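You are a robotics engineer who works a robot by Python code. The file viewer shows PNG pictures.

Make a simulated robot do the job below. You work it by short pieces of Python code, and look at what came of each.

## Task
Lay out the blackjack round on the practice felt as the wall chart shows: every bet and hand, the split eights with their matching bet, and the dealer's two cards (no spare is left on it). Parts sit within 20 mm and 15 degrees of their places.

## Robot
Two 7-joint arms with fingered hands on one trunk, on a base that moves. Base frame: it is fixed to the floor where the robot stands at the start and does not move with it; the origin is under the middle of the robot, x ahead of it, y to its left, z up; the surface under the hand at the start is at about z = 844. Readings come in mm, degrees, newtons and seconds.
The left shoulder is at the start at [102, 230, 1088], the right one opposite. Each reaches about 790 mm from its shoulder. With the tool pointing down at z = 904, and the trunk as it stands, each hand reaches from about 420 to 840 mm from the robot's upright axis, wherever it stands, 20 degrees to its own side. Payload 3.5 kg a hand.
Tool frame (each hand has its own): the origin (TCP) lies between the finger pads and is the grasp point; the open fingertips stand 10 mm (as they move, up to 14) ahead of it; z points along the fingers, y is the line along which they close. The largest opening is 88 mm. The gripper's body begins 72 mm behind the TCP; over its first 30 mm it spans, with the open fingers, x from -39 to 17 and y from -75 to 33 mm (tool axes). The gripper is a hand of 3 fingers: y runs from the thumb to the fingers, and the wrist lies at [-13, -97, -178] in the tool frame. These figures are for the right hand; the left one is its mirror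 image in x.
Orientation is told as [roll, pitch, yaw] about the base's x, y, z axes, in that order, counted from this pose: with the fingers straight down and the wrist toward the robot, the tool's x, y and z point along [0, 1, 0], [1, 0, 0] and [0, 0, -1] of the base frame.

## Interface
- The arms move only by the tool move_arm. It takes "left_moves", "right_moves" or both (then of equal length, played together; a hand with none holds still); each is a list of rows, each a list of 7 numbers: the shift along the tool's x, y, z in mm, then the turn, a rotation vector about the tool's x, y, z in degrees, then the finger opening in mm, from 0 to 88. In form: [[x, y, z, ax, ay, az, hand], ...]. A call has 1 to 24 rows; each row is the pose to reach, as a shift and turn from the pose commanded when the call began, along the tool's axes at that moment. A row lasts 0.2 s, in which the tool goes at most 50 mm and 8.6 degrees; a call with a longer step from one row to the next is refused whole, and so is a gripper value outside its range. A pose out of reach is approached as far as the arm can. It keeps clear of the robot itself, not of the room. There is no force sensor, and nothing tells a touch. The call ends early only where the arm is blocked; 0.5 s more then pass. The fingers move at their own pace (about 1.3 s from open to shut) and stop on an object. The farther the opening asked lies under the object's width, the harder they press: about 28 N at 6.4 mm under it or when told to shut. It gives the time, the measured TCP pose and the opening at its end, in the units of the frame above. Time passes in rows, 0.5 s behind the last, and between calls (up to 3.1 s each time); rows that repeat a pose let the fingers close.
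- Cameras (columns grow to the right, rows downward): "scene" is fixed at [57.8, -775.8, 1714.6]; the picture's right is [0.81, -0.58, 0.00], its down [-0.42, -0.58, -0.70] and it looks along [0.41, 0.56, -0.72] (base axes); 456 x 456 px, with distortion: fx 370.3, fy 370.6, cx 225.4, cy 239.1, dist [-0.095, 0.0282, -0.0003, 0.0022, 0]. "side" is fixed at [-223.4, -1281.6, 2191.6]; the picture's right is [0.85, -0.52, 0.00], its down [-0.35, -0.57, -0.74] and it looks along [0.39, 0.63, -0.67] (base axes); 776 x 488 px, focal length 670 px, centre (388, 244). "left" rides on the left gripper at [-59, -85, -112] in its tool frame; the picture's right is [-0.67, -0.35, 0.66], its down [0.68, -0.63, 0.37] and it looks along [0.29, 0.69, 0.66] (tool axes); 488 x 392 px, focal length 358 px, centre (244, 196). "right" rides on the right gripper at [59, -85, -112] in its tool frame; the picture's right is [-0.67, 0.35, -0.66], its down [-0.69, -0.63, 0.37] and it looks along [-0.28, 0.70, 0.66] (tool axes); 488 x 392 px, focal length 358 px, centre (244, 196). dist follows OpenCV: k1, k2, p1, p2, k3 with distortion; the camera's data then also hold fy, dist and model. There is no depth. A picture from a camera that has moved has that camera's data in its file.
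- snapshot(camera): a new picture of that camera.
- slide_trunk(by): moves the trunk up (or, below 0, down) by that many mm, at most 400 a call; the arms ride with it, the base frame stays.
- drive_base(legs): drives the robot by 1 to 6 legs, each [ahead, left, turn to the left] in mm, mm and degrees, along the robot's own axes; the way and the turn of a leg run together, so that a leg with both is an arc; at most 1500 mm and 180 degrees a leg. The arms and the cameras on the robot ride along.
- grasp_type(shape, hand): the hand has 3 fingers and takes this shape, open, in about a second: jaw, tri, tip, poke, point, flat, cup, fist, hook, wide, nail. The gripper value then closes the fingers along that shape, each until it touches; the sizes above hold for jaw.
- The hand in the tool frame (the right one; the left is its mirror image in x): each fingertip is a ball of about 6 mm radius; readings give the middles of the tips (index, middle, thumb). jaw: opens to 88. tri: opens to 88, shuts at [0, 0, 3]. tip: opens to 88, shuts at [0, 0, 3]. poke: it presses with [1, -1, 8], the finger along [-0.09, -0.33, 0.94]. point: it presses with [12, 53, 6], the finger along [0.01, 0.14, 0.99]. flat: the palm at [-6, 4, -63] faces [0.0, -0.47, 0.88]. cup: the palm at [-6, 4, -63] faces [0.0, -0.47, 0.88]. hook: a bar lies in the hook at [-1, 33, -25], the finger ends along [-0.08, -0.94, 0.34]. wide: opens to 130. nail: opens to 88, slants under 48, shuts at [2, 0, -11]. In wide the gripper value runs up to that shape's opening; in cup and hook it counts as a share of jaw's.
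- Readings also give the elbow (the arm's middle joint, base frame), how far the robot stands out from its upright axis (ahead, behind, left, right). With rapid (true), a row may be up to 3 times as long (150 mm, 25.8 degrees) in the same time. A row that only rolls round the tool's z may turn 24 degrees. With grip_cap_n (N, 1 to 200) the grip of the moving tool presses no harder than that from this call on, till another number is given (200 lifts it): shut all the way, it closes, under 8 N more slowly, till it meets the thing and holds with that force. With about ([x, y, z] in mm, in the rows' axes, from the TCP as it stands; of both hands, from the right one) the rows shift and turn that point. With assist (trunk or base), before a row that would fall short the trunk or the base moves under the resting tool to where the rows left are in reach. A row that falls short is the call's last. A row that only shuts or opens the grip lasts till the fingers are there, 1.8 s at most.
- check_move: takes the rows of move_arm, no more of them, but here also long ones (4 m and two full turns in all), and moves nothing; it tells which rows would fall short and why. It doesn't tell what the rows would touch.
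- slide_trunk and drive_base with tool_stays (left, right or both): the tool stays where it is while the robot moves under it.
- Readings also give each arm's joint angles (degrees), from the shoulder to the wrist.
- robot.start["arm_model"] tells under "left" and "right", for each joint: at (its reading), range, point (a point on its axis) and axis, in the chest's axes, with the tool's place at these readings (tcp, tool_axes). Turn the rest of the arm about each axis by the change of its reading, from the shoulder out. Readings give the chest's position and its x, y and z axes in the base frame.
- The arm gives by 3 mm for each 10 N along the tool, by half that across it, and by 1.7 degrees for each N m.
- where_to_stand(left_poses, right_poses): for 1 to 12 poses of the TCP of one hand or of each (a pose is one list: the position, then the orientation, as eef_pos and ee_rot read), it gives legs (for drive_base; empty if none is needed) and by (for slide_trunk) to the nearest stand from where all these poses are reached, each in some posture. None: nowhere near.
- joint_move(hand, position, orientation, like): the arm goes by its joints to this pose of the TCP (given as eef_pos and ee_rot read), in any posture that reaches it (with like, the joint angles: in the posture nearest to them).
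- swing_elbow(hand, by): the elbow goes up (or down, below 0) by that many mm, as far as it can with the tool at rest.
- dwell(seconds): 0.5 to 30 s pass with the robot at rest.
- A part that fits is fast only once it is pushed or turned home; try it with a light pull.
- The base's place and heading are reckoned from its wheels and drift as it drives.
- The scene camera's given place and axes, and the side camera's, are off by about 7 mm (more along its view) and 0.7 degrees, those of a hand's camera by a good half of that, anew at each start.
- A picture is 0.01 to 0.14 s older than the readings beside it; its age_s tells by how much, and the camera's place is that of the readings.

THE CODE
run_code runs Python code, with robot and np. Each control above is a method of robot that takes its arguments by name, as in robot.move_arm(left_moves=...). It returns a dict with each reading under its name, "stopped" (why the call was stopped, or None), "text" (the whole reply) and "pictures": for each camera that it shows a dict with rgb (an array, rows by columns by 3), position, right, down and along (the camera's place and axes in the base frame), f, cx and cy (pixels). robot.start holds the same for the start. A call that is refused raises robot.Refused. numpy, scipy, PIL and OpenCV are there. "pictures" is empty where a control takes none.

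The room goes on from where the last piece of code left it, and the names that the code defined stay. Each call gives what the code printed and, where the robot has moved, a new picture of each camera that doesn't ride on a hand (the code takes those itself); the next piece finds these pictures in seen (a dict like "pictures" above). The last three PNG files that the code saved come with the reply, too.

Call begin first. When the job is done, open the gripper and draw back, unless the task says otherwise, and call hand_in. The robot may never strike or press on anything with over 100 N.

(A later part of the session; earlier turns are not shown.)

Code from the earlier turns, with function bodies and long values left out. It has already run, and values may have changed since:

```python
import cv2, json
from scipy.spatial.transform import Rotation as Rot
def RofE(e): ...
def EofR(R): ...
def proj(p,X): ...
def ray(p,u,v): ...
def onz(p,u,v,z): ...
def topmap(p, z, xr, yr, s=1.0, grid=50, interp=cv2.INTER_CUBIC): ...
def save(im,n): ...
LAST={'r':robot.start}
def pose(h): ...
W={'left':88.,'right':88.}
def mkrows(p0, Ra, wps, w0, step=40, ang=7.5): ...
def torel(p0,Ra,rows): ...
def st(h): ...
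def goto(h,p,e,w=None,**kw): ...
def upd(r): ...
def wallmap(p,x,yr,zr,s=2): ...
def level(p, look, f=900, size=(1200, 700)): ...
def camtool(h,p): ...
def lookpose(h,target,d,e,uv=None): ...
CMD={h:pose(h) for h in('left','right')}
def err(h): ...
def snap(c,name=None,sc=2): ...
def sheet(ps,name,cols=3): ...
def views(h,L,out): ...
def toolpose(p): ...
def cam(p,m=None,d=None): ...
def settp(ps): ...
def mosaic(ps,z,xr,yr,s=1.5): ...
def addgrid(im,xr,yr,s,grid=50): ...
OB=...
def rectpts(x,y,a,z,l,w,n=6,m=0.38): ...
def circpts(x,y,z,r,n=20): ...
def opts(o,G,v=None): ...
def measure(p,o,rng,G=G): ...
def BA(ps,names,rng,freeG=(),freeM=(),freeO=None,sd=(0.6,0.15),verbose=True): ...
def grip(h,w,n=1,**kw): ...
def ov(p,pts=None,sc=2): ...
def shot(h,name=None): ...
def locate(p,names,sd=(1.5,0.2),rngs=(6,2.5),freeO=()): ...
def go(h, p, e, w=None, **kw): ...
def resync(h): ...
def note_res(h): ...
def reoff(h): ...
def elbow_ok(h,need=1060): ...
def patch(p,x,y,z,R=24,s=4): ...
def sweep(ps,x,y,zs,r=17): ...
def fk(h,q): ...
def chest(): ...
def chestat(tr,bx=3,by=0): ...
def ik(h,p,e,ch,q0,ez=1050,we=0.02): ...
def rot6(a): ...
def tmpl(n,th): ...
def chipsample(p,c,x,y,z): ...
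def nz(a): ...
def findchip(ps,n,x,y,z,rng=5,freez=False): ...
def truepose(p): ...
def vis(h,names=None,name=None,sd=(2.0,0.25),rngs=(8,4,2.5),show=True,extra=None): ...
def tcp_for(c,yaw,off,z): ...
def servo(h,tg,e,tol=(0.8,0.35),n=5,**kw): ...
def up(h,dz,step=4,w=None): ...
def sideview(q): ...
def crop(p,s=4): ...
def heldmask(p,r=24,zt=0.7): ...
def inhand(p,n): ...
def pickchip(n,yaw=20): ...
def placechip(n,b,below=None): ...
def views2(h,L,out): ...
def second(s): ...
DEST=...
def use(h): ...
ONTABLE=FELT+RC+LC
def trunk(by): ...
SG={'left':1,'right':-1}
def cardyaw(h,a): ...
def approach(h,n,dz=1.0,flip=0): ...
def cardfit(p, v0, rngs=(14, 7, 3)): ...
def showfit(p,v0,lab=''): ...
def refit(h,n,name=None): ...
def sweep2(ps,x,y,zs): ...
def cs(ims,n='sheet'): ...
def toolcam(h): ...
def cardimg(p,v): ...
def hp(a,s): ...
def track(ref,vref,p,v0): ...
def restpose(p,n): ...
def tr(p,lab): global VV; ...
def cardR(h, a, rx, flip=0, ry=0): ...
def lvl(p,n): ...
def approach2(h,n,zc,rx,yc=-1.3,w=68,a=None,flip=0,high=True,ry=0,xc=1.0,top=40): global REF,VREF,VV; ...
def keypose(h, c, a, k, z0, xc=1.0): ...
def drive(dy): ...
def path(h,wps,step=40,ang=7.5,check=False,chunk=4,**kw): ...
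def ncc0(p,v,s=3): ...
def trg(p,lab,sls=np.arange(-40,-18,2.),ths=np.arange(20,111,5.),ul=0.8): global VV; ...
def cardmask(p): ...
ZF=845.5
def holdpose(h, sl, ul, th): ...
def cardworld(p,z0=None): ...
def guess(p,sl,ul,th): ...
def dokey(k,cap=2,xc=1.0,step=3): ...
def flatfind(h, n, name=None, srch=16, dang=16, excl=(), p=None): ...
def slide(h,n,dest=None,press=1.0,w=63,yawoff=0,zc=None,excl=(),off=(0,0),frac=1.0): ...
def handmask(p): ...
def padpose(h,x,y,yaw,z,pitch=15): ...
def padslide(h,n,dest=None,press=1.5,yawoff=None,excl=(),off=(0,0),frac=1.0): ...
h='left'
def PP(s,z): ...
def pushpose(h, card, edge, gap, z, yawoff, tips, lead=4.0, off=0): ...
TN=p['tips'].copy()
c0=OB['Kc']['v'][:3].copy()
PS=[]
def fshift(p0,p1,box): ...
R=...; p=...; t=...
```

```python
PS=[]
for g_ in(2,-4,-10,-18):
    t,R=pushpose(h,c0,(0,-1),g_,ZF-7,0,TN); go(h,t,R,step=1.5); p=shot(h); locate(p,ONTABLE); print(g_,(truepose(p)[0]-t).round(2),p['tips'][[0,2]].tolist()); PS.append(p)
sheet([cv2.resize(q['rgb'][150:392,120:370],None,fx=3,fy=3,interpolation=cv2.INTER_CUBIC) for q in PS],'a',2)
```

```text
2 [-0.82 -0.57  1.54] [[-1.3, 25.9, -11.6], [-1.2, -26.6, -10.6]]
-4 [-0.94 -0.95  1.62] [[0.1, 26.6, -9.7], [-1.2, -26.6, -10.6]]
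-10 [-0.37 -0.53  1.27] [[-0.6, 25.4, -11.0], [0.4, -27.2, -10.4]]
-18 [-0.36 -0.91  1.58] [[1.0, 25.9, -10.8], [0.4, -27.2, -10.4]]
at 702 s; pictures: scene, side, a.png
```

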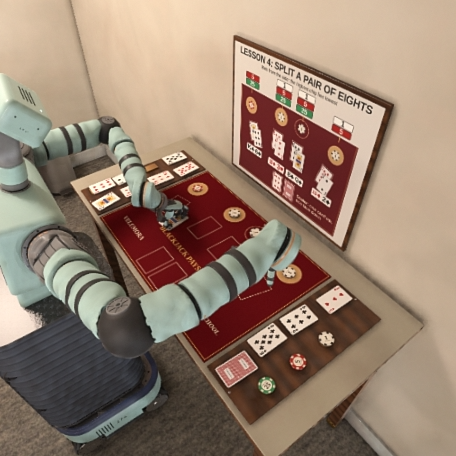

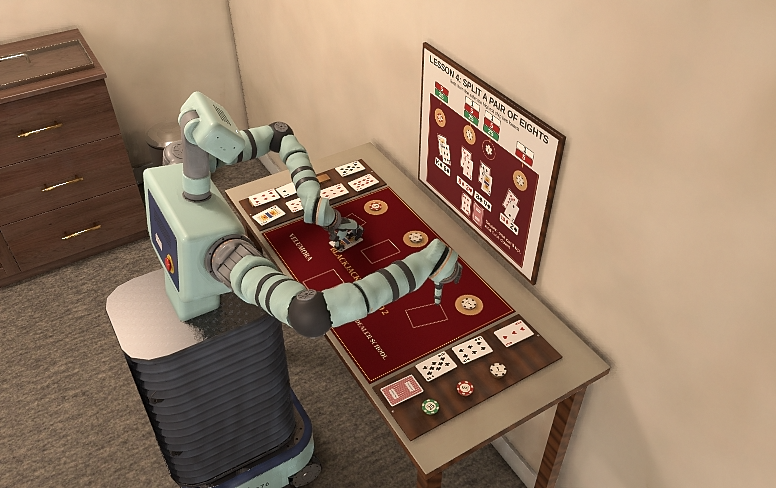

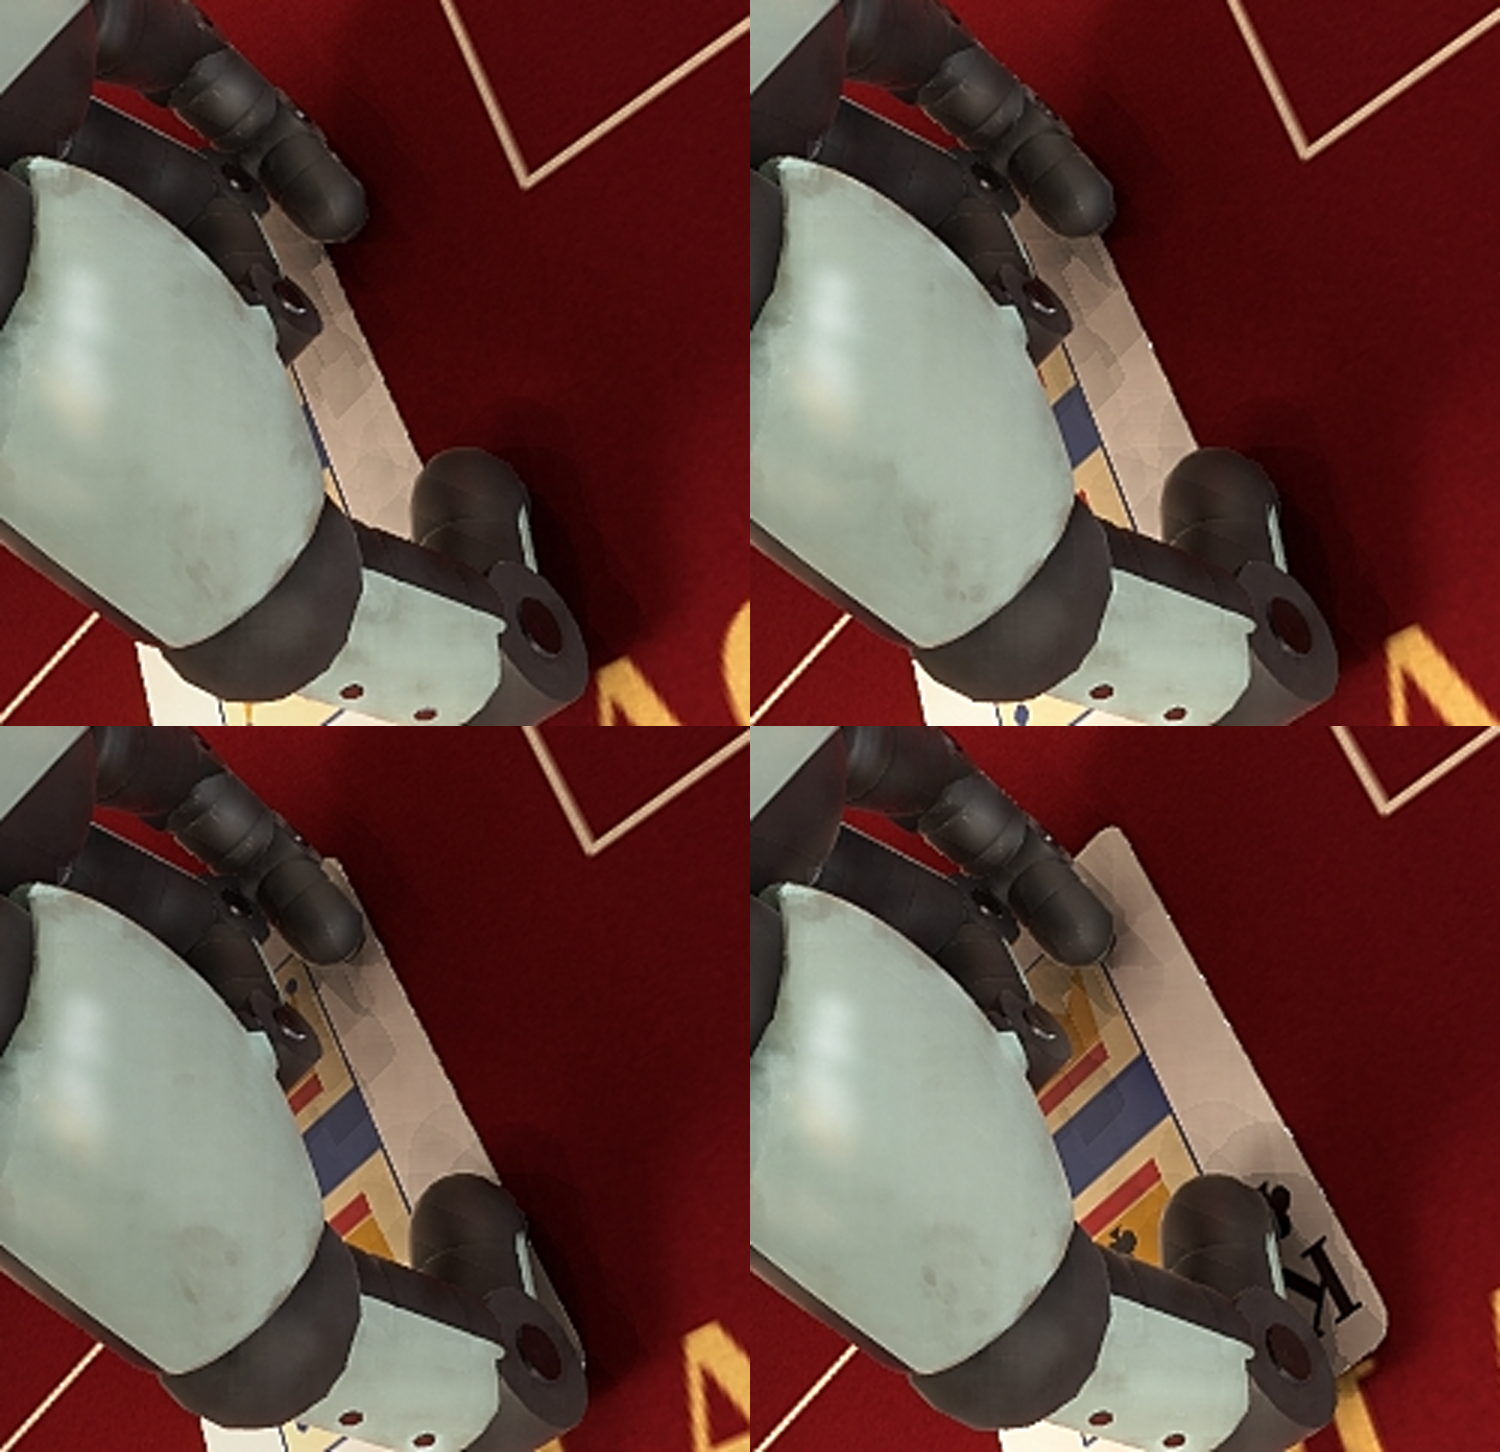

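```python
up(h,8,2); up(h,80,25)
r=upd(robot.grasp_type(shape='jaw',hand='left')); W['left']=88; grip(h,30,4)
flatfind(h,'Kc',None,srch=8,dang=6)
p=shot(h); TJ=p['tips'].copy(); print(TJ)
def scoop(h,card,gap,z,pitch,tips,yawoff=-90,off=0):
    # finger balls' mid-point 'gap' outside the card's edge on the fingers' side, ball centre at height z
    x,y,a=card; R0=RofE([0,0,a+yawoff]); ey=R0[:,1]; ex=R0[:,0]; half=28.6 if abs(yawoff)==90 else 44.5
    R=RofE([0,pitch,a+yawoff]); return np.array([x,y,z])+ey*(half+gap)+ex*off-R@((tips[0]+tips[1])/2),R
c0=OB['Kc']['v'][:3].copy()
t,R=scoop(h,c0,15,ZF+70,30,TJ); print(t,(R@TJ.T).T.round(1),R@[13,-97,-178])
print(path(h,[(t,R,30)],check=True)['text'][:600])
```

```text
Kc at [459.   81.1   8.8 845.9] error [-40.3 -64.3  -5.4] pts 13 med 0.1
[[ -4.9  21.8   3. ]
 [  9.9  20.8   3.2]
 [  0.4 -20.9   2.1]]
[460.62081193  54.32507068 928.83467875] [[ -2.2 -17.9 -13.5]
 [ 12.3 -14.7 -13.2]
 [ -2.5  19.    8.6]] [ 13.61362192  -2.93677993 202.65252187]
every row is in reach
left fingertips at the last pose, as now bent (base frame): [[458.0, 37.0, 916.0], [472.0, 39.0, 916.0], [457.0, 73.0, 938.0]]
at 707 s; pictures: scene, side
```

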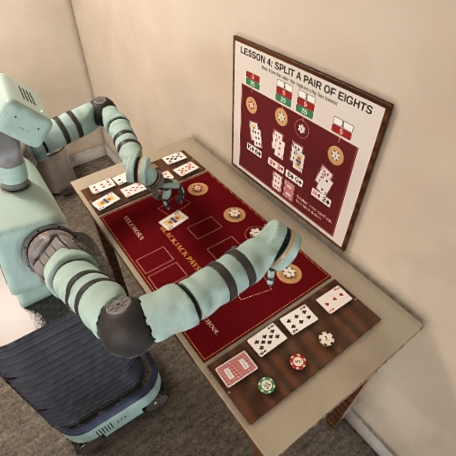

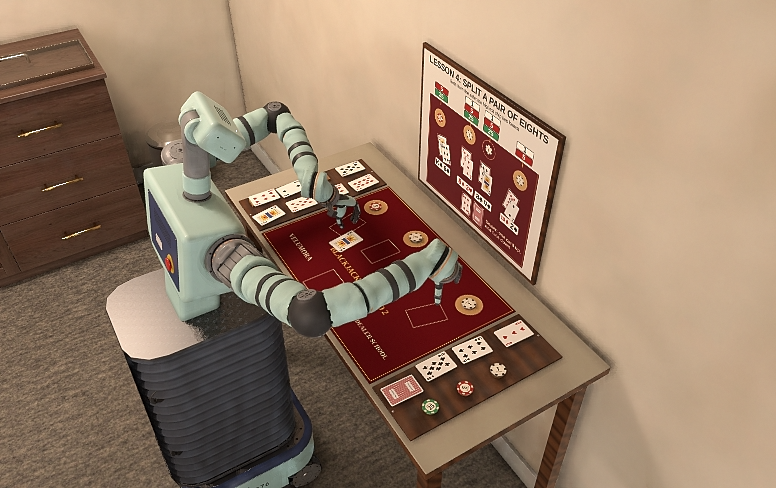

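```python
TJ=np.array([[-5,21.3,3.1],[9,21.3,3.1],[0,-21.3,3]])
t,R=scoop(h,c0,15,ZF+70,30,TJ); go(h,t,R,step=25); elbow_ok(h,1075); vis(h,ONTABLE+['Kc'])
t,R=scoop(h,c0,15,ZF+30,30,TJ); go(h,t,R,step=14); vis(h,ONTABLE+['Kc'])
t,R=scoop(h,c0,15,ZF+13,30,TJ); go(h,t,R,step=8); vis(h,ONTABLE+['Kc'])
t,R=scoop(h,c0,15,ZF+11,30,TJ); go(h,t,R,step=2); vis(h,ONTABLE+['Kc'])
for dz in(9.5,8.5,7.5,6.5,5.5):
    t,R=scoop(h,c0,15,ZF+dz,30,TJ); go(h,t,R,step=1); p=shot(h); locate(p,ONTABLE+['Kc']); print(dz,(truepose(p)[0]-t).round(2),p['tips'][:2].tolist())
save(ov(p),'a'); print(LAST['r']['left_elbow'],LAST['r']['left_joint angles'])
```

```text
vis [463.75  53.18 928.35] [ 5.000e-02  2.977e+01 -8.098e+01] read [464.4  56.4 927.9] n 50 med 0.08 sd [0.26 0.21 0.27] w 31.1
vis [461.2   54.97 888.56] [-5.000e-02  3.015e+01 -8.130e+01] read [461.9  58.  890.2] n 39 med 0.13 sd [0.14 0.14 0.24] w 31.1
vis [460.51  54.78 872.86] [-3.000e-02  3.019e+01 -8.130e+01] read [461.1  56.7 872.8] n 31 med 0.14 sd [0.11 0.12 0.28] w 31.1
vis [461.26  53.92 870.53] [  0.27  29.85 -80.59] read [461.6  57.  869.9] n 31 med 0.12 sd [0.1  0.12 0.27] w 31.1
9.5 [-0.22  0.02 -0.4 ] [[-4.9, 21.8, 3.0], [9.9, 20.8, 3.2]]
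8.5 [-0.09 -0.39 -0.15] [[-4.9, 21.8, 3.0], [9.9, 20.8, 3.2]]
7.5 [-0.69 -0.09 -0.82] [[-4.9, 21.8, 3.0], [9.9, 20.8, 3.2]]
6.5 [ 0.16 -0.07 -0.65] [[-4.9, 21.8, 3.0], [9.9, 20.8, 3.2]]
5.5 [-0.27 -0.17 -0.19] [[-4.9, 21.8, 3.0], [9.9, 20.8, 3.2]]
[379.2, 327.0, 1068.6] [84.1, 25.2, -68.4, 86.8, 108.8, -101.3, 26.9]
at 717 s; pictures: scene, side, a.png
```

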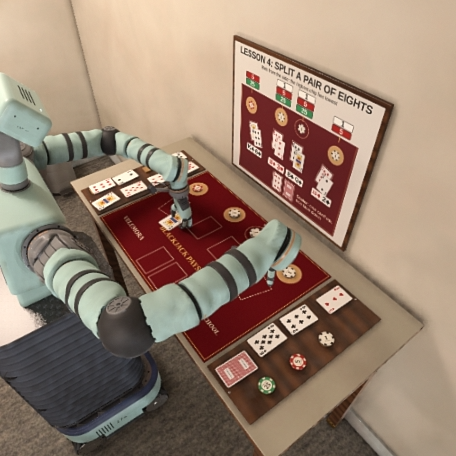

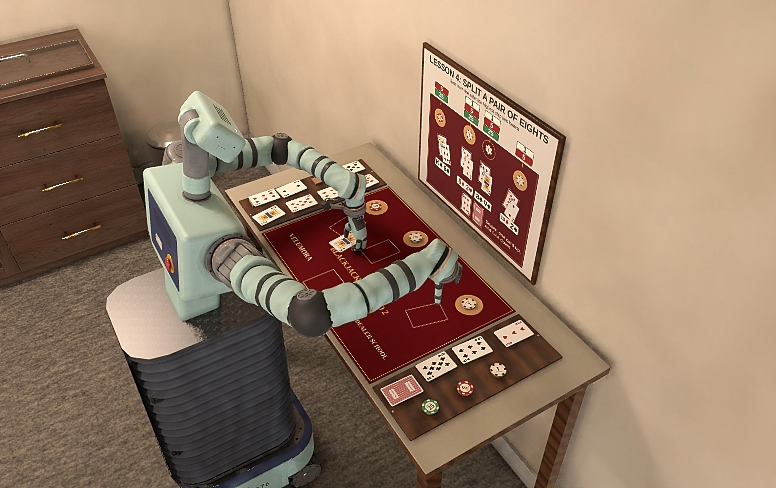

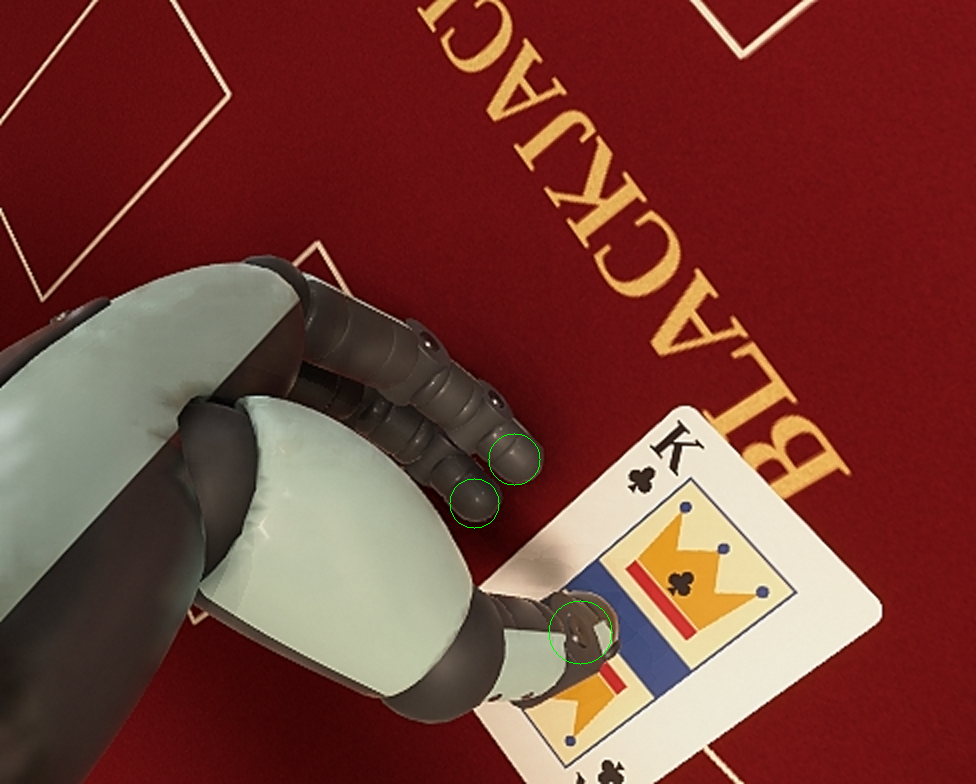

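```python
PS=[]
for g_,dz in((15,4.3),(6,4.3),(2,4.3),(-3,4.3),(-9,4.3),(-16,4.3)):
    t,R=scoop(h,c0,g_,ZF+dz,30,TJ); go(h,t,R,step=1.5); p=shot(h); locate(p,ONTABLE); print(g_,(truepose(p)[0]-t).round(2),p['tips'][:2].tolist()); PS.append(p)
sheet([cv2.resize(q['rgb'][150:392,200:450],None,fx=2,fy=2,interpolation=cv2.INTER_CUBIC) for q in PS],'a',3)
```

```text
15 [-0.42 -0.33  0.47] [[-5.3, 20.6, 3.2], [9.9, 20.8, 3.2]]
6 [-0.56 -1.04  0.53] [[-4.8, 20.3, 2.4], [9.9, 20.8, 3.2]]
2 [-0.16 -1.06  0.72] [[-4.8, 20.3, 2.4], [9.9, 20.8, 3.2]]
-3 [-1.   -1.48  1.58] [[-4.8, 20.3, 2.4], [9.9, 20.8, 3.2]]
-9 [-0.3  -1.44  1.43] [[-5.7, 19.2, 4.1], [9.9, 20.8, 3.2]]
-16 [-0.39 -1.24  1.34] [[-4.9, 21.3, 3.1], [9.9, 20.8, 3.2]]
at 724 s; pictures: scene, side, a.png
```

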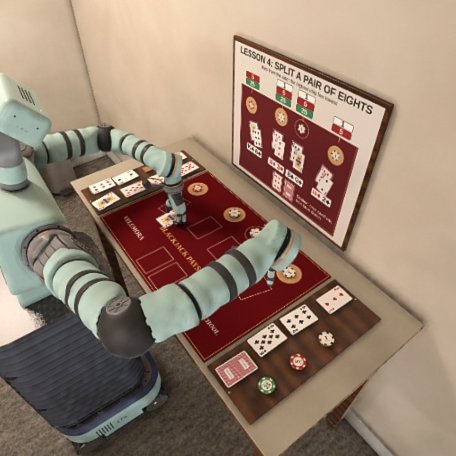

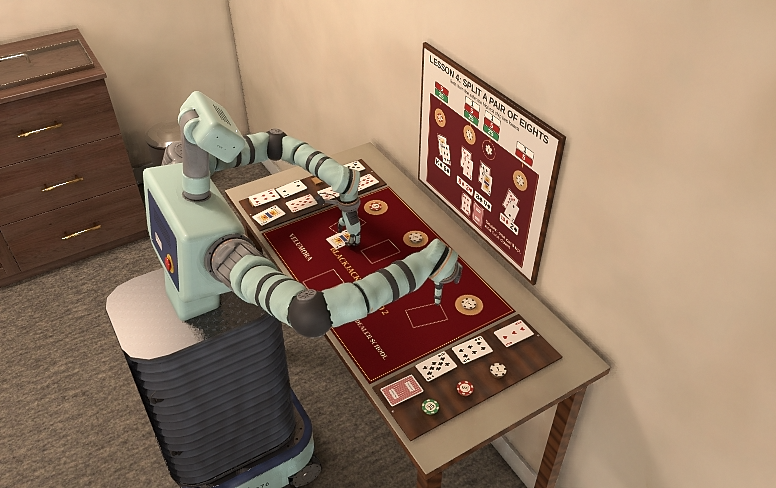

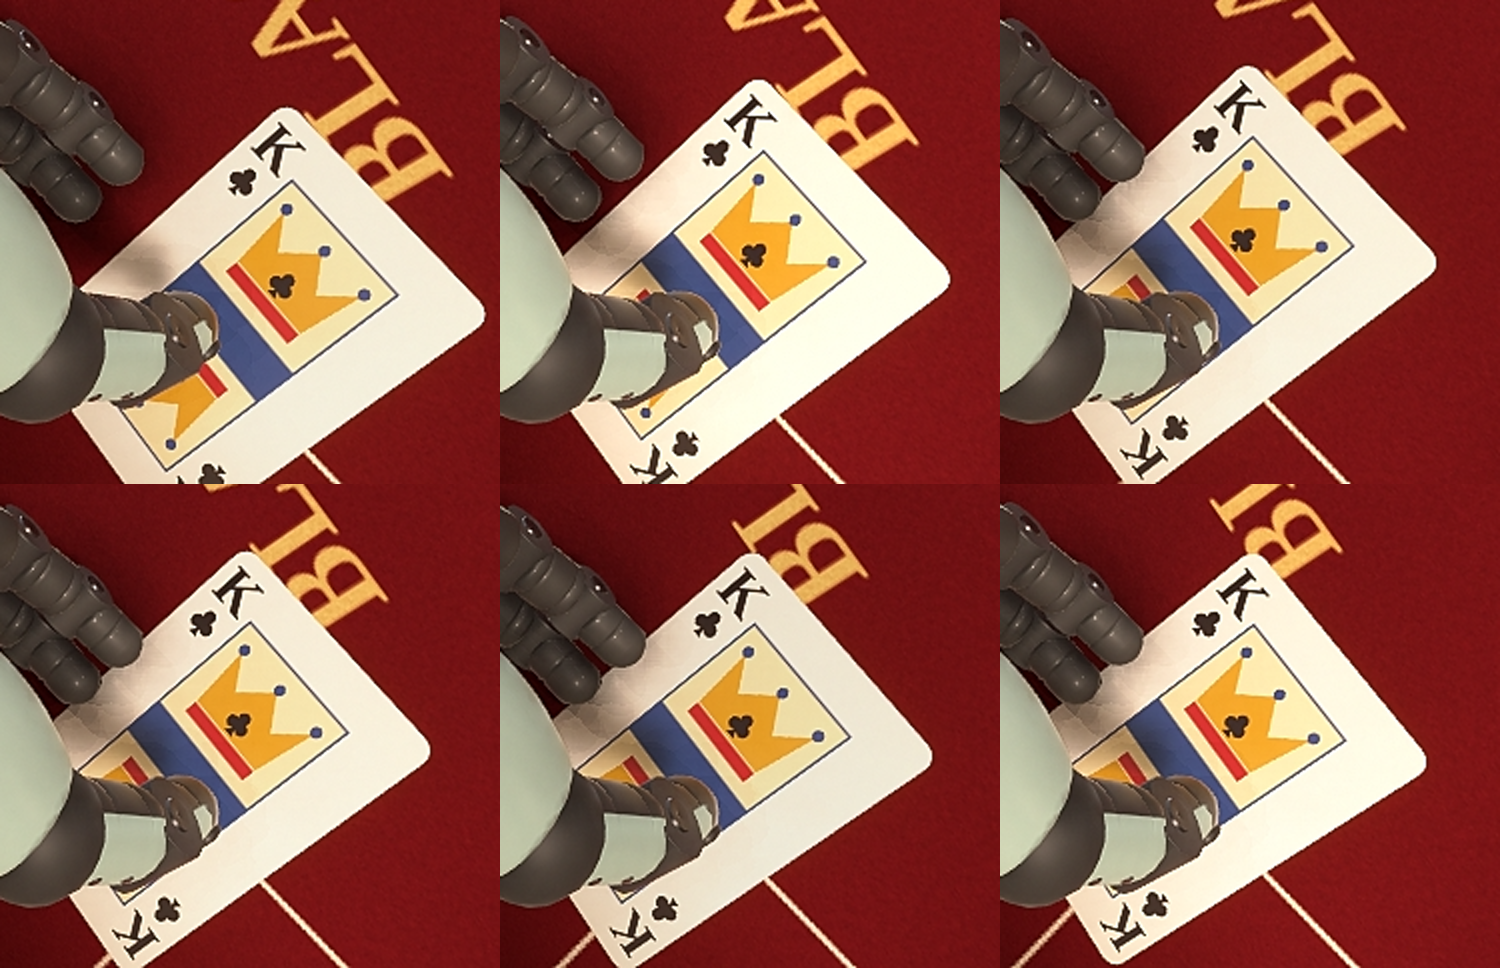

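```python
def cur(h,n,excl=(),name=None):
    p=shot(h); locate(p,[k for k in ONTABLE if k not in excl]); flatfind(h,n,name,srch=9,dang=8,p=p)
    t,R=truepose(p); m=t+R@((TJ[0]+TJ[1])/2); x,y,a,z=OB[n]['v']; d=Rot.from_euler('z',-a,degrees=True).apply(m-[x,y,z]); print('    balls in card frame',d.round(1)); return p
OB['Kc']['v'][:2]=[457,95]; cur(h,'Kc',('S1',))
c1=OB['Kc']['v'][:3].copy(); PS=[]
D=np.array(DEST['Kc'])
for f in(0.2,0.4):
    c=c1+(D-c1)*f; t,R=scoop(h,c,0,ZF+4.3,30,TJ); go(h,t,R,step=2,ang=1); OB['Kc']['v'][:3]=c-[4,0,0]; PS.append(cur(h,'Kc',('S1',),'b'))
sheet([cv2.resize(q['rgb'][150:392,200:450],None,fx=2,fy=2,interpolation=cv2.INTER_CUBIC) for q in PS],'a',2)
```

```text
Kc at [457.7  97.2   4.5 845.9] error [-41.6 -48.3  -9.7] pts 12 med 0.04
    balls in card frame [  0.5 -29.9   5.3]
Kc at [457.8 107.9   4.4 845.9] error [-41.5 -37.6  -9.8] pts 13 med 0.04
    balls in card frame [  7.8 -30.9   5. ]
Kc at [469.6 116.6   5.9 845.9] error [-29.7 -28.8  -8.3] pts 11 med 0.09
    balls in card frame [  4.5 -30.3   6. ]
at 727 s; pictures: scene, side, b.png, a.png
```

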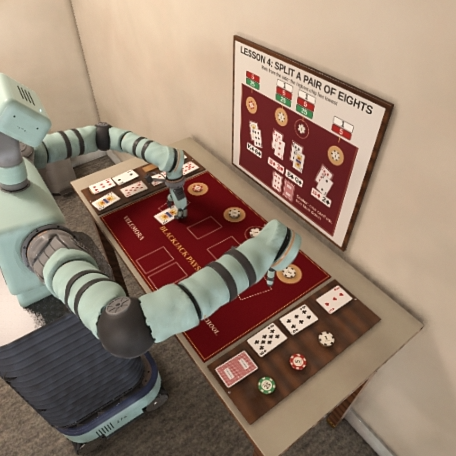

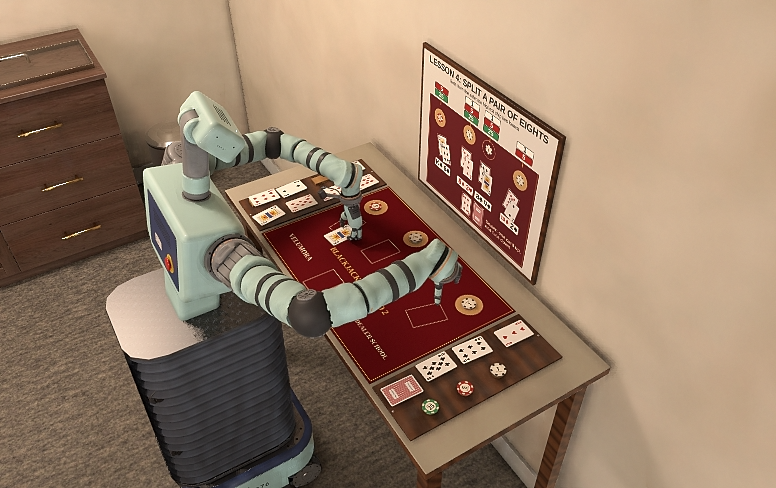

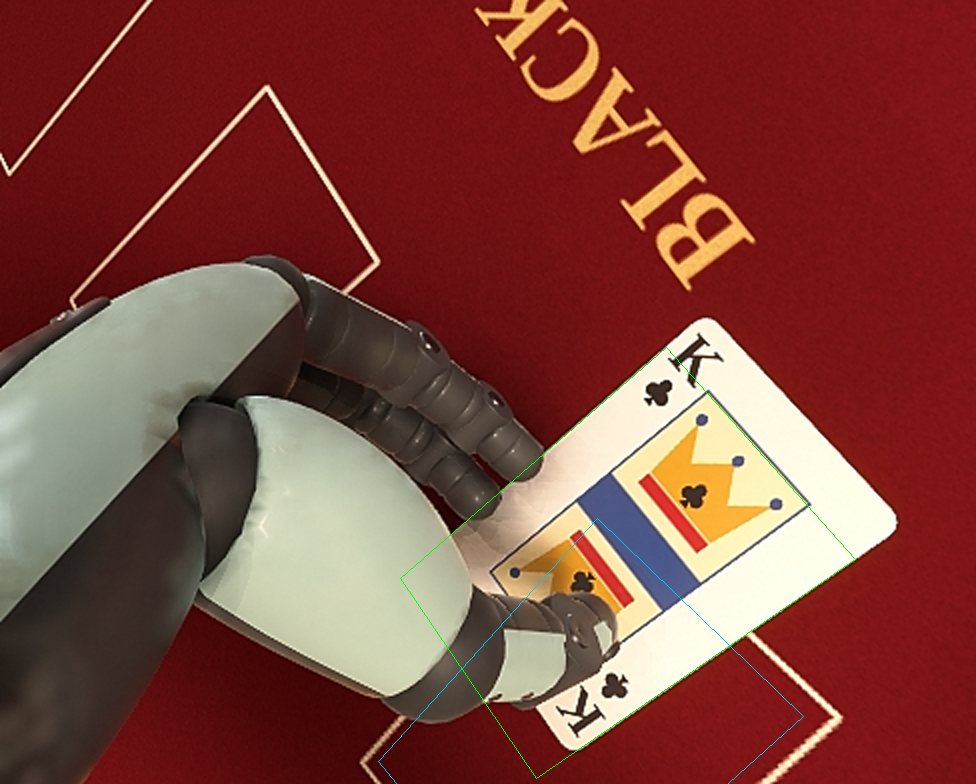

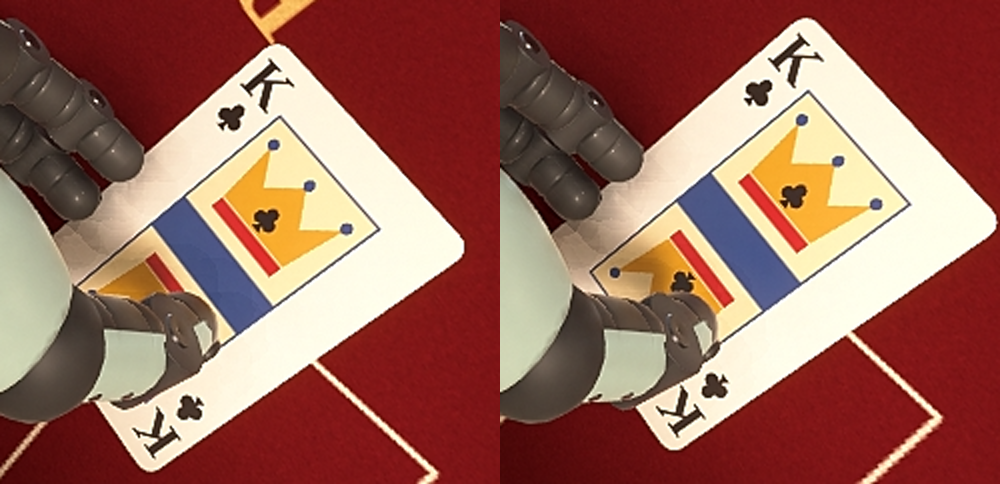

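```python
OB['Kc']['v'][:3]=[457,116,6]; cur(h,'Kc',('S1',)); c1=OB['Kc']['v'][:3].copy()
t,R=scoop(h,c1,7,ZF+4.5,30,TJ,off=0); go(h,t,R,step=3,ang=1.5)
ex=np.array([np.cos(np.radians(14.2)),np.sin(np.radians(14.2))]); al=(c1[:2]-D[:2])@ex; c2=np.r_[D[:2]+ex*(al+1),14.2]; print(c2)
t,R=scoop(h,c1,0.5,ZF+4.3,30,TJ); go(h,t,R,step=2,ang=1)
t,R=scoop(h,c2,0.5,ZF+4.3,30,TJ); go(h,t,R,step=1.5,ang=1); OB['Kc']['v'][:3]=c2; cur(h,'Kc',('S1',),'a')
t,R=scoop(h,c2,8,ZF+5.5,30,TJ); go(h,t,R,step=3); up(h,60,20)
c1=OB['Kc']['v'][:3].copy()
t,R=scoop(h,c1,12,ZF+65,30,TJ,yawoff=-180); print(t,path(h,[(t,R,30)],check=True)['text'][:600])
```

```text
Kc at [458.2 115.5   5.9 845.9] error [-41.1 -30.   -8.3] pts 14 med 0.08
    balls in card frame [ 16.  -30.4   6. ]
[454.51497406 134.10878732  14.2       ]
Kc at [457.9 132.9   3.2 845.9] error [-41.4 -12.6 -11. ] pts 11 med 0.05
    balls in card frame [  0.8 -29.7   4.3]
[418.24783861 132.68744429 923.83467875] every row is in reach
left fingertips at the last pose, as now bent (base frame): [[401.0, 137.0, 909.0], [402.0, 123.0, 911.0], [438.0, 134.0, 933.0]]
at 735 s; pictures: scene, side, a.png
```

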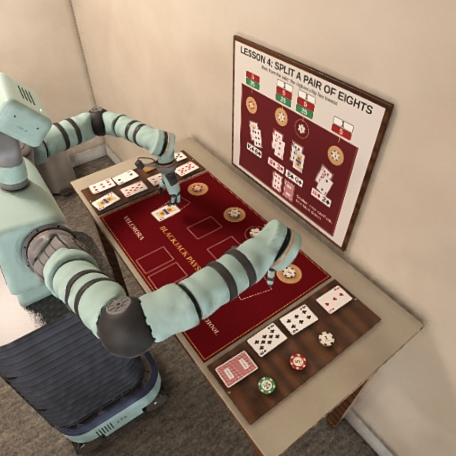

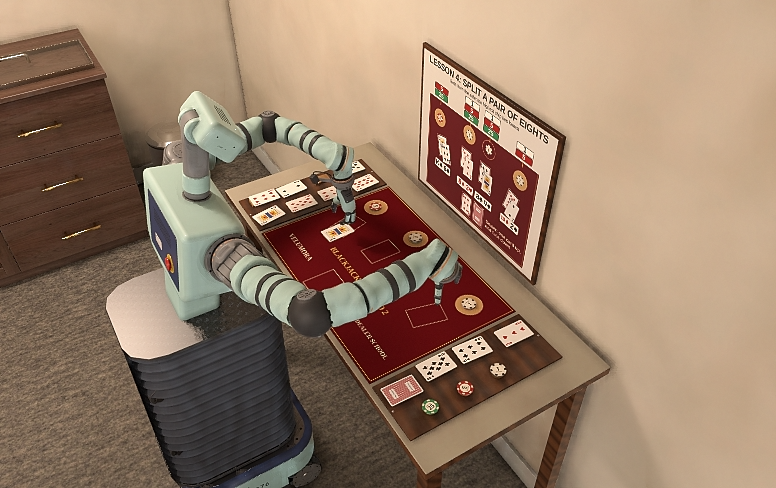

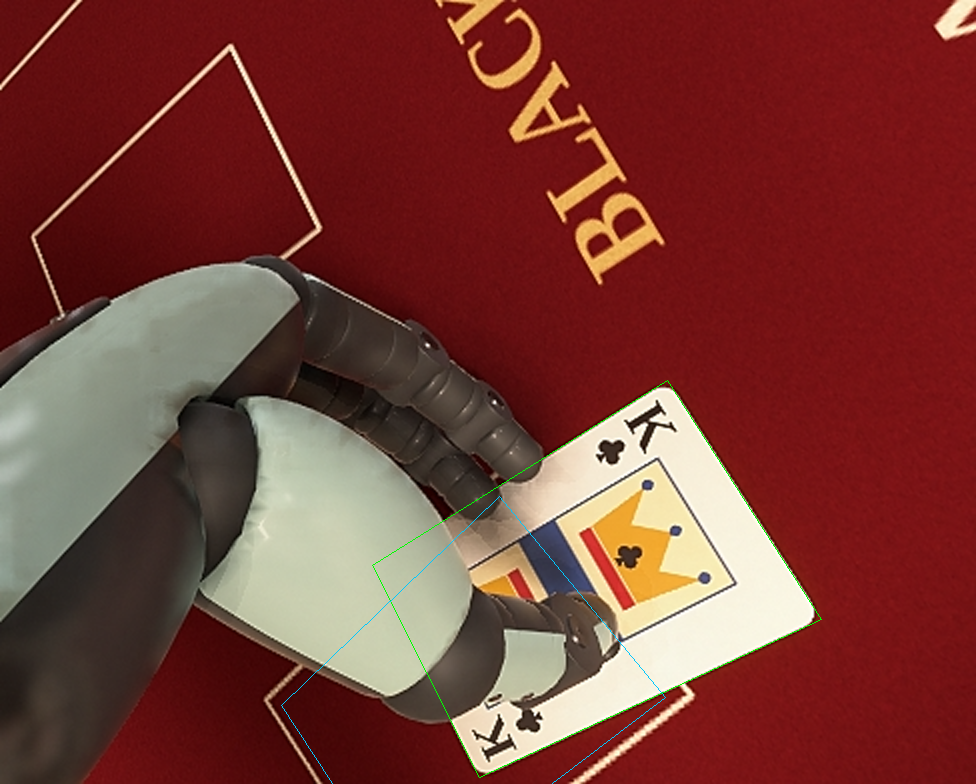

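```python
NM=[k for k in ONTABLE if k!='S1']
def sc2(c,g,z,off): return scoop(h,c,g,ZF+z,30,TJ,yawoff=-180,off=off)
go(h,*sc2(c1,12,65,17),step=25); elbow_ok(h,1075); vis(h,NM+['Kc'],rngs=(12,6,3))
go(h,*sc2(c1,12,28,17),step=14); vis(h,NM+['Kc'])
go(h,*sc2(c1,12,11,17),step=8); vis(h,NM+['Kc'],name='a')
print(LAST['r']['left_elbow'],LAST['r']['left_joint angles'])
```

```text
elbow 1067.9 -> 1116.0 (array([-1. , -0.6,  0.4]), array([ 0.02, -0.08, -0.19]))
vis [417.54 112.78 923.07] [ 9.0000e-02  2.9940e+01 -1.7677e+02] read [418.7 118.  922.7] n 24 med 0.03 sd [0.36 0.36 0.41] w 31.0
vis [418.92 115.19 886.8 ] [ 2.0000e-02  2.9980e+01 -1.7686e+02] read [419.9 121.8 887.1] n 16 med 0.06 sd [0.23 0.22 0.42] w 31.0
vis [419.69 115.75 870.14] [ 2.0000e-02  3.0000e+01 -1.7683e+02] read [421.5 122.1 869.7] n 14 med 0.03 sd [0.17 0.16 0.42] w 31.0
[364.4, 395.0, 1076.3] [81.8, 37.8, -70.2, 108.6, 122.1, -110.5, -54.9]
at 742 s; pictures: scene, side, a.png
```

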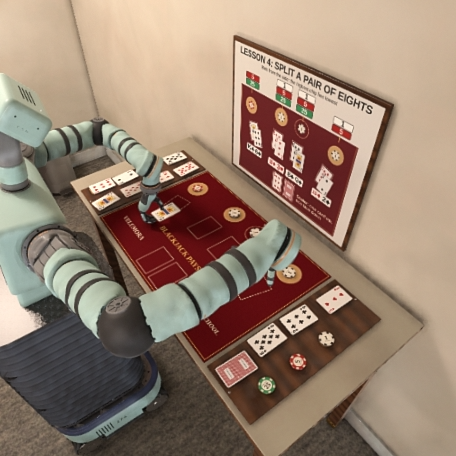

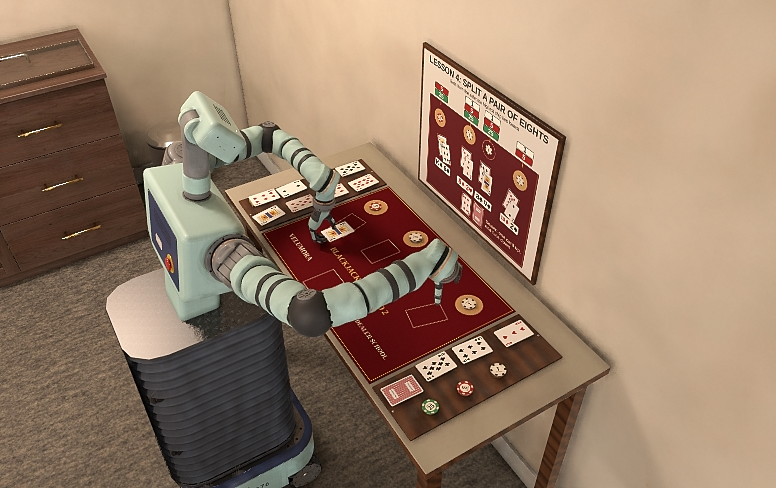

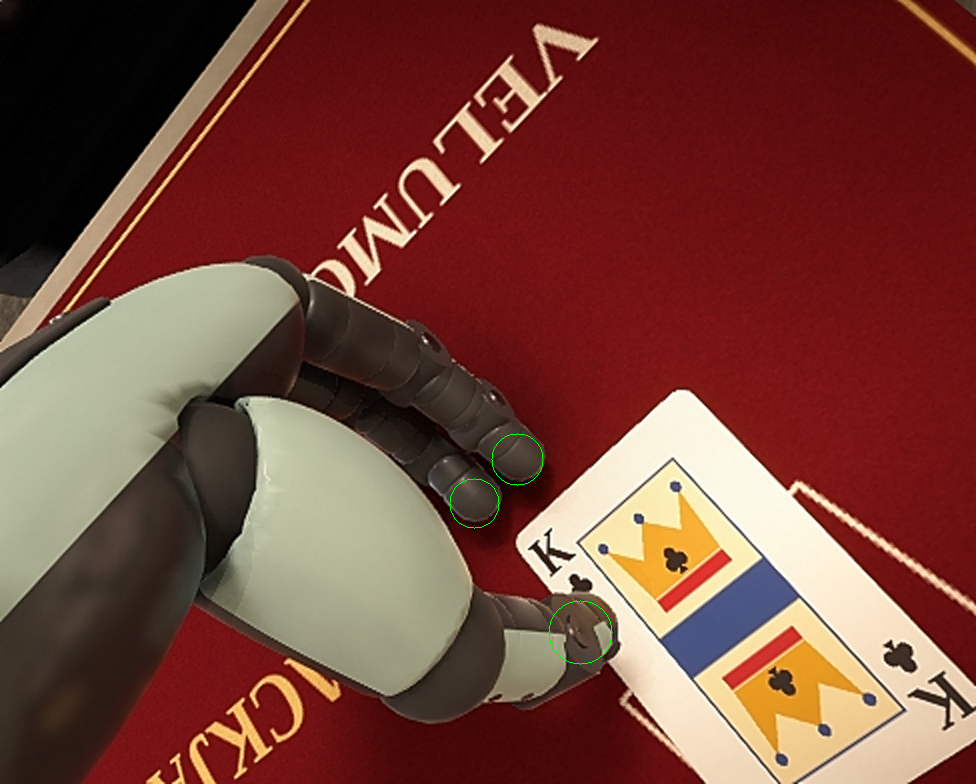

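```python
go(h,*sc2(c1,12,4.3,17),step=1.5)
go(h,*sc2(c1,1,4.3,17),step=2)
c2=c1+np.array([20,2,5]); go(h,*sc2(c2,1,4.3,17),step=1.5,ang=1); OB['Kc']['v'][:3]=c2; p=cur(h,'Kc',(),'a')
```

```text
Kc at [478.8 136.1   6.9 845.9] error [-20.5  -9.3  -7.4] pts 13 med 0.14
    balls in card frame [-46.3 -17.8   3.8]
at 749 s; pictures: scene, side, a.png
```

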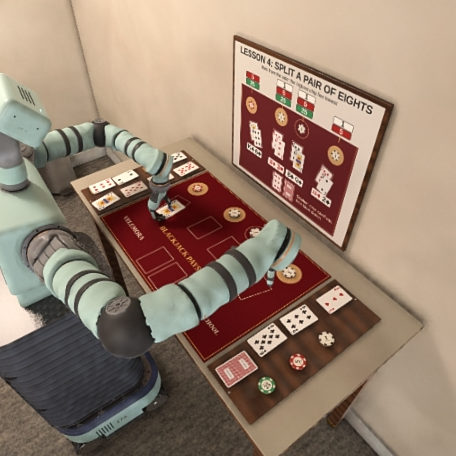

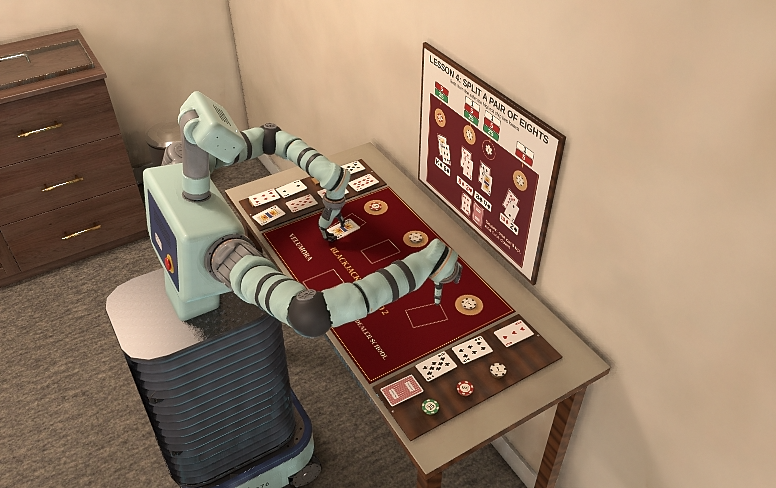

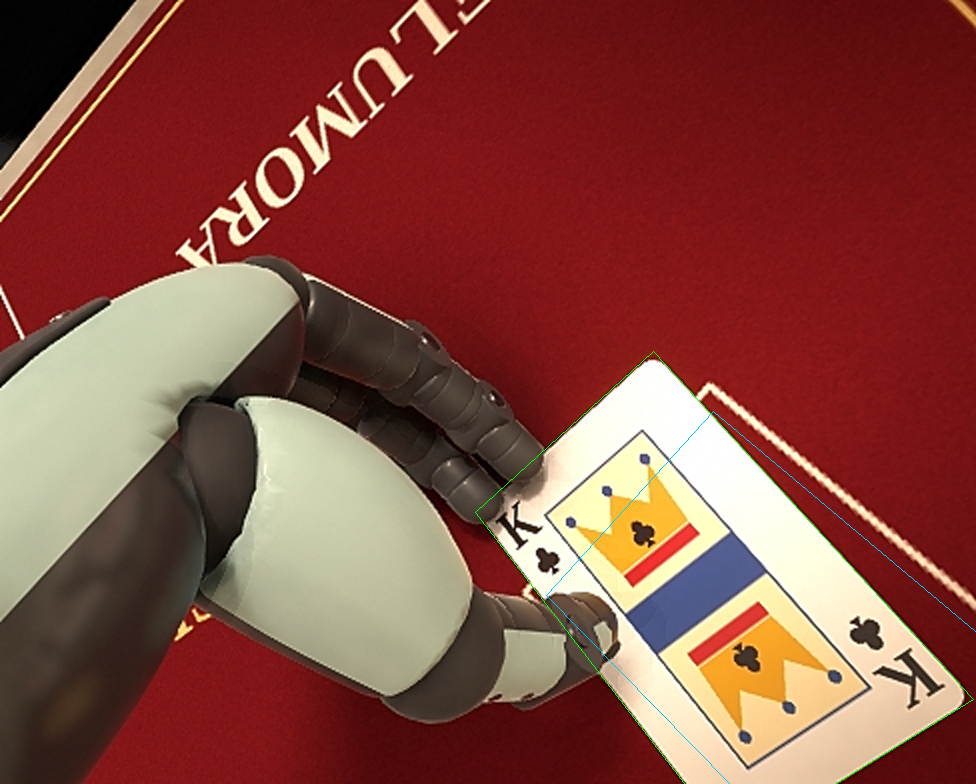

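```python
c1=OB['Kc']['v'][:3].copy(); c2=c1+np.array([21,3.5,4.5]); go(h,*sc2(c2,1.6,4.3,18),step=1.5,ang=1); OB['Kc']['v'][:3]=c2; p=cur(h,'Kc',())
go(h,*sc2(c2,8,5.5,18),step=3); up(h,60,20)
c1=OB['Kc']['v'][:3].copy()
go(h,*scoop(h,c1,12,ZF+65,30,TJ,off=12),step=25); elbow_ok(h,1075); vis(h,NM,rngs=(12,6,3)); flatfind(h,'Kc','a',excl=('S1',),srch=8,dang=6)
```

```text
Kc at [501.  139.6  10.4 845.9] error [ 1.7 -5.8 -3.8] pts 13 med 0.11
    balls in card frame [-47.1 -16.9   4.6]
vis [516.32 121.31 921.57] [ -0.26  30.11 -79.71] read [517.5 125.2 922.1] n 40 med 0.08 sd [0.33 0.32 0.83] w 30.6
Kc at [501.1 139.5  10.4 845.9] error [ 1.8 -6.  -3.8] pts 19 med 0.1
at 759 s; pictures: scene, side, a.png
```

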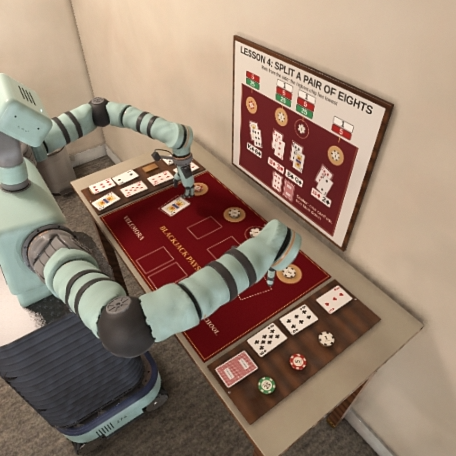

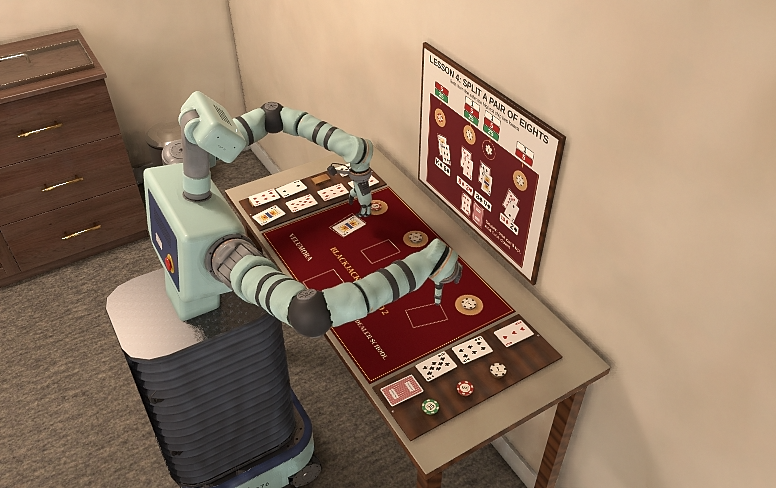

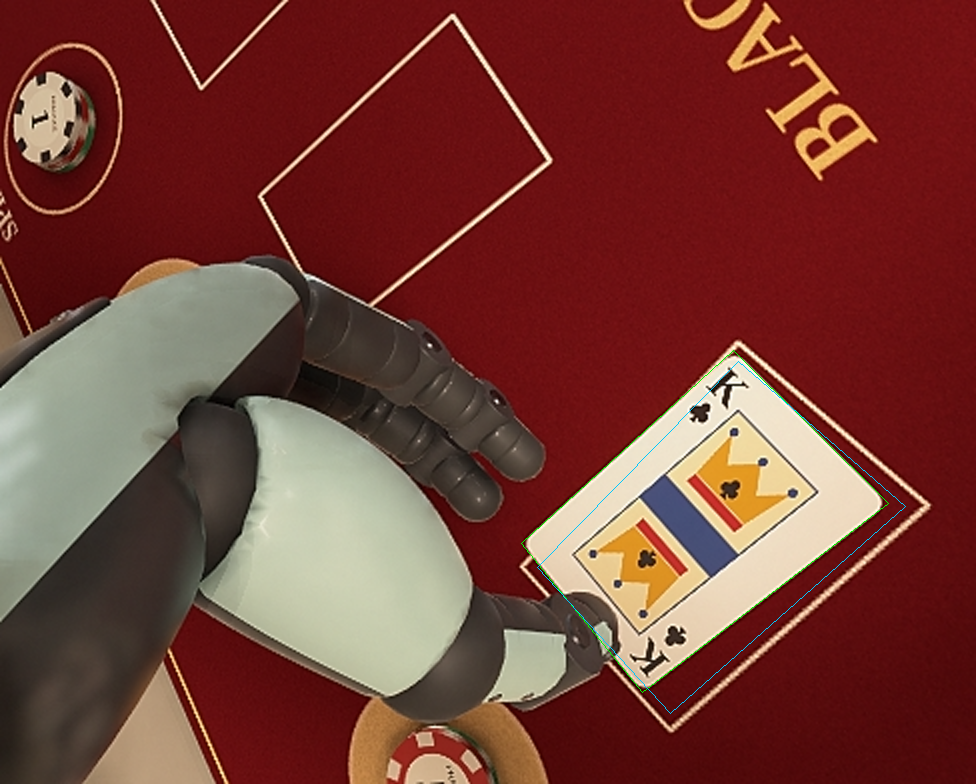

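```python
def nudge(h,n,yawoff,dist,e,marks=None,dz=4.3,high=True,name='a',zs=0):
    # push the card by dist with the index tip, e = index offset along the tool's x from the card's middle
    use(h); T=TJ*[SG[h],1,1]; c=OB[n]['v'][:3].copy(); off=e+7*SG[h]; marks=marks or ONTABLE
    S=lambda g,z:scoop(h,c,g,ZF+z,30,T,yawoff=yawoff,off=off)
    if high:
        if CMD[h][0][2]<915: up(h,920-CMD[h][0][2],20)
        go(h,*S(10,65),30,step=25,grip_cap_n=200); elbow_ok(h,1075); vis(h,marks,rngs=(12,6,3),show=False)
    go(h,*S(10,28),step=14); vis(h,marks,show=False)
    go(h,*S(10,11),step=8); vis(h,marks)
    go(h,*S(10,dz),step=2); go(h,*S(3,dz),step=2.5)
    go(h,*S(1.6-dist,dz),step=1.5); p=shot(h)
    go(h,*S(7-dist,dz+1.2),step=3); up(h,60,20)
    ey=RofE([0,0,c[2]+yawoff])[:2,1]; OB[n]['v'][:3]=np.r_[c[:2]-ey*dist/(1+e*e/2500),c[2]+np.degrees(e*dist/(2500+e*e))]
    p=vis(h,marks,show=False); flatfind(h,n,name,srch=8,dang=8,p=p)
nudge(h,'Kc',-90,7.5,24,NM,high=False)
```

```text
vis [534.24 122.82 870.02] [  0.11  29.98 -79.61] read [534.5 125.9 870.8] n 21 med 0.05 sd [0.38 0.32 0.72] w 30.6
Kc at [499.1 146.8  13.8 845.9] error [-0.2  1.4 -0.5] pts 24 med 0.33
at 766 s; pictures: scene, side, a.png
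```

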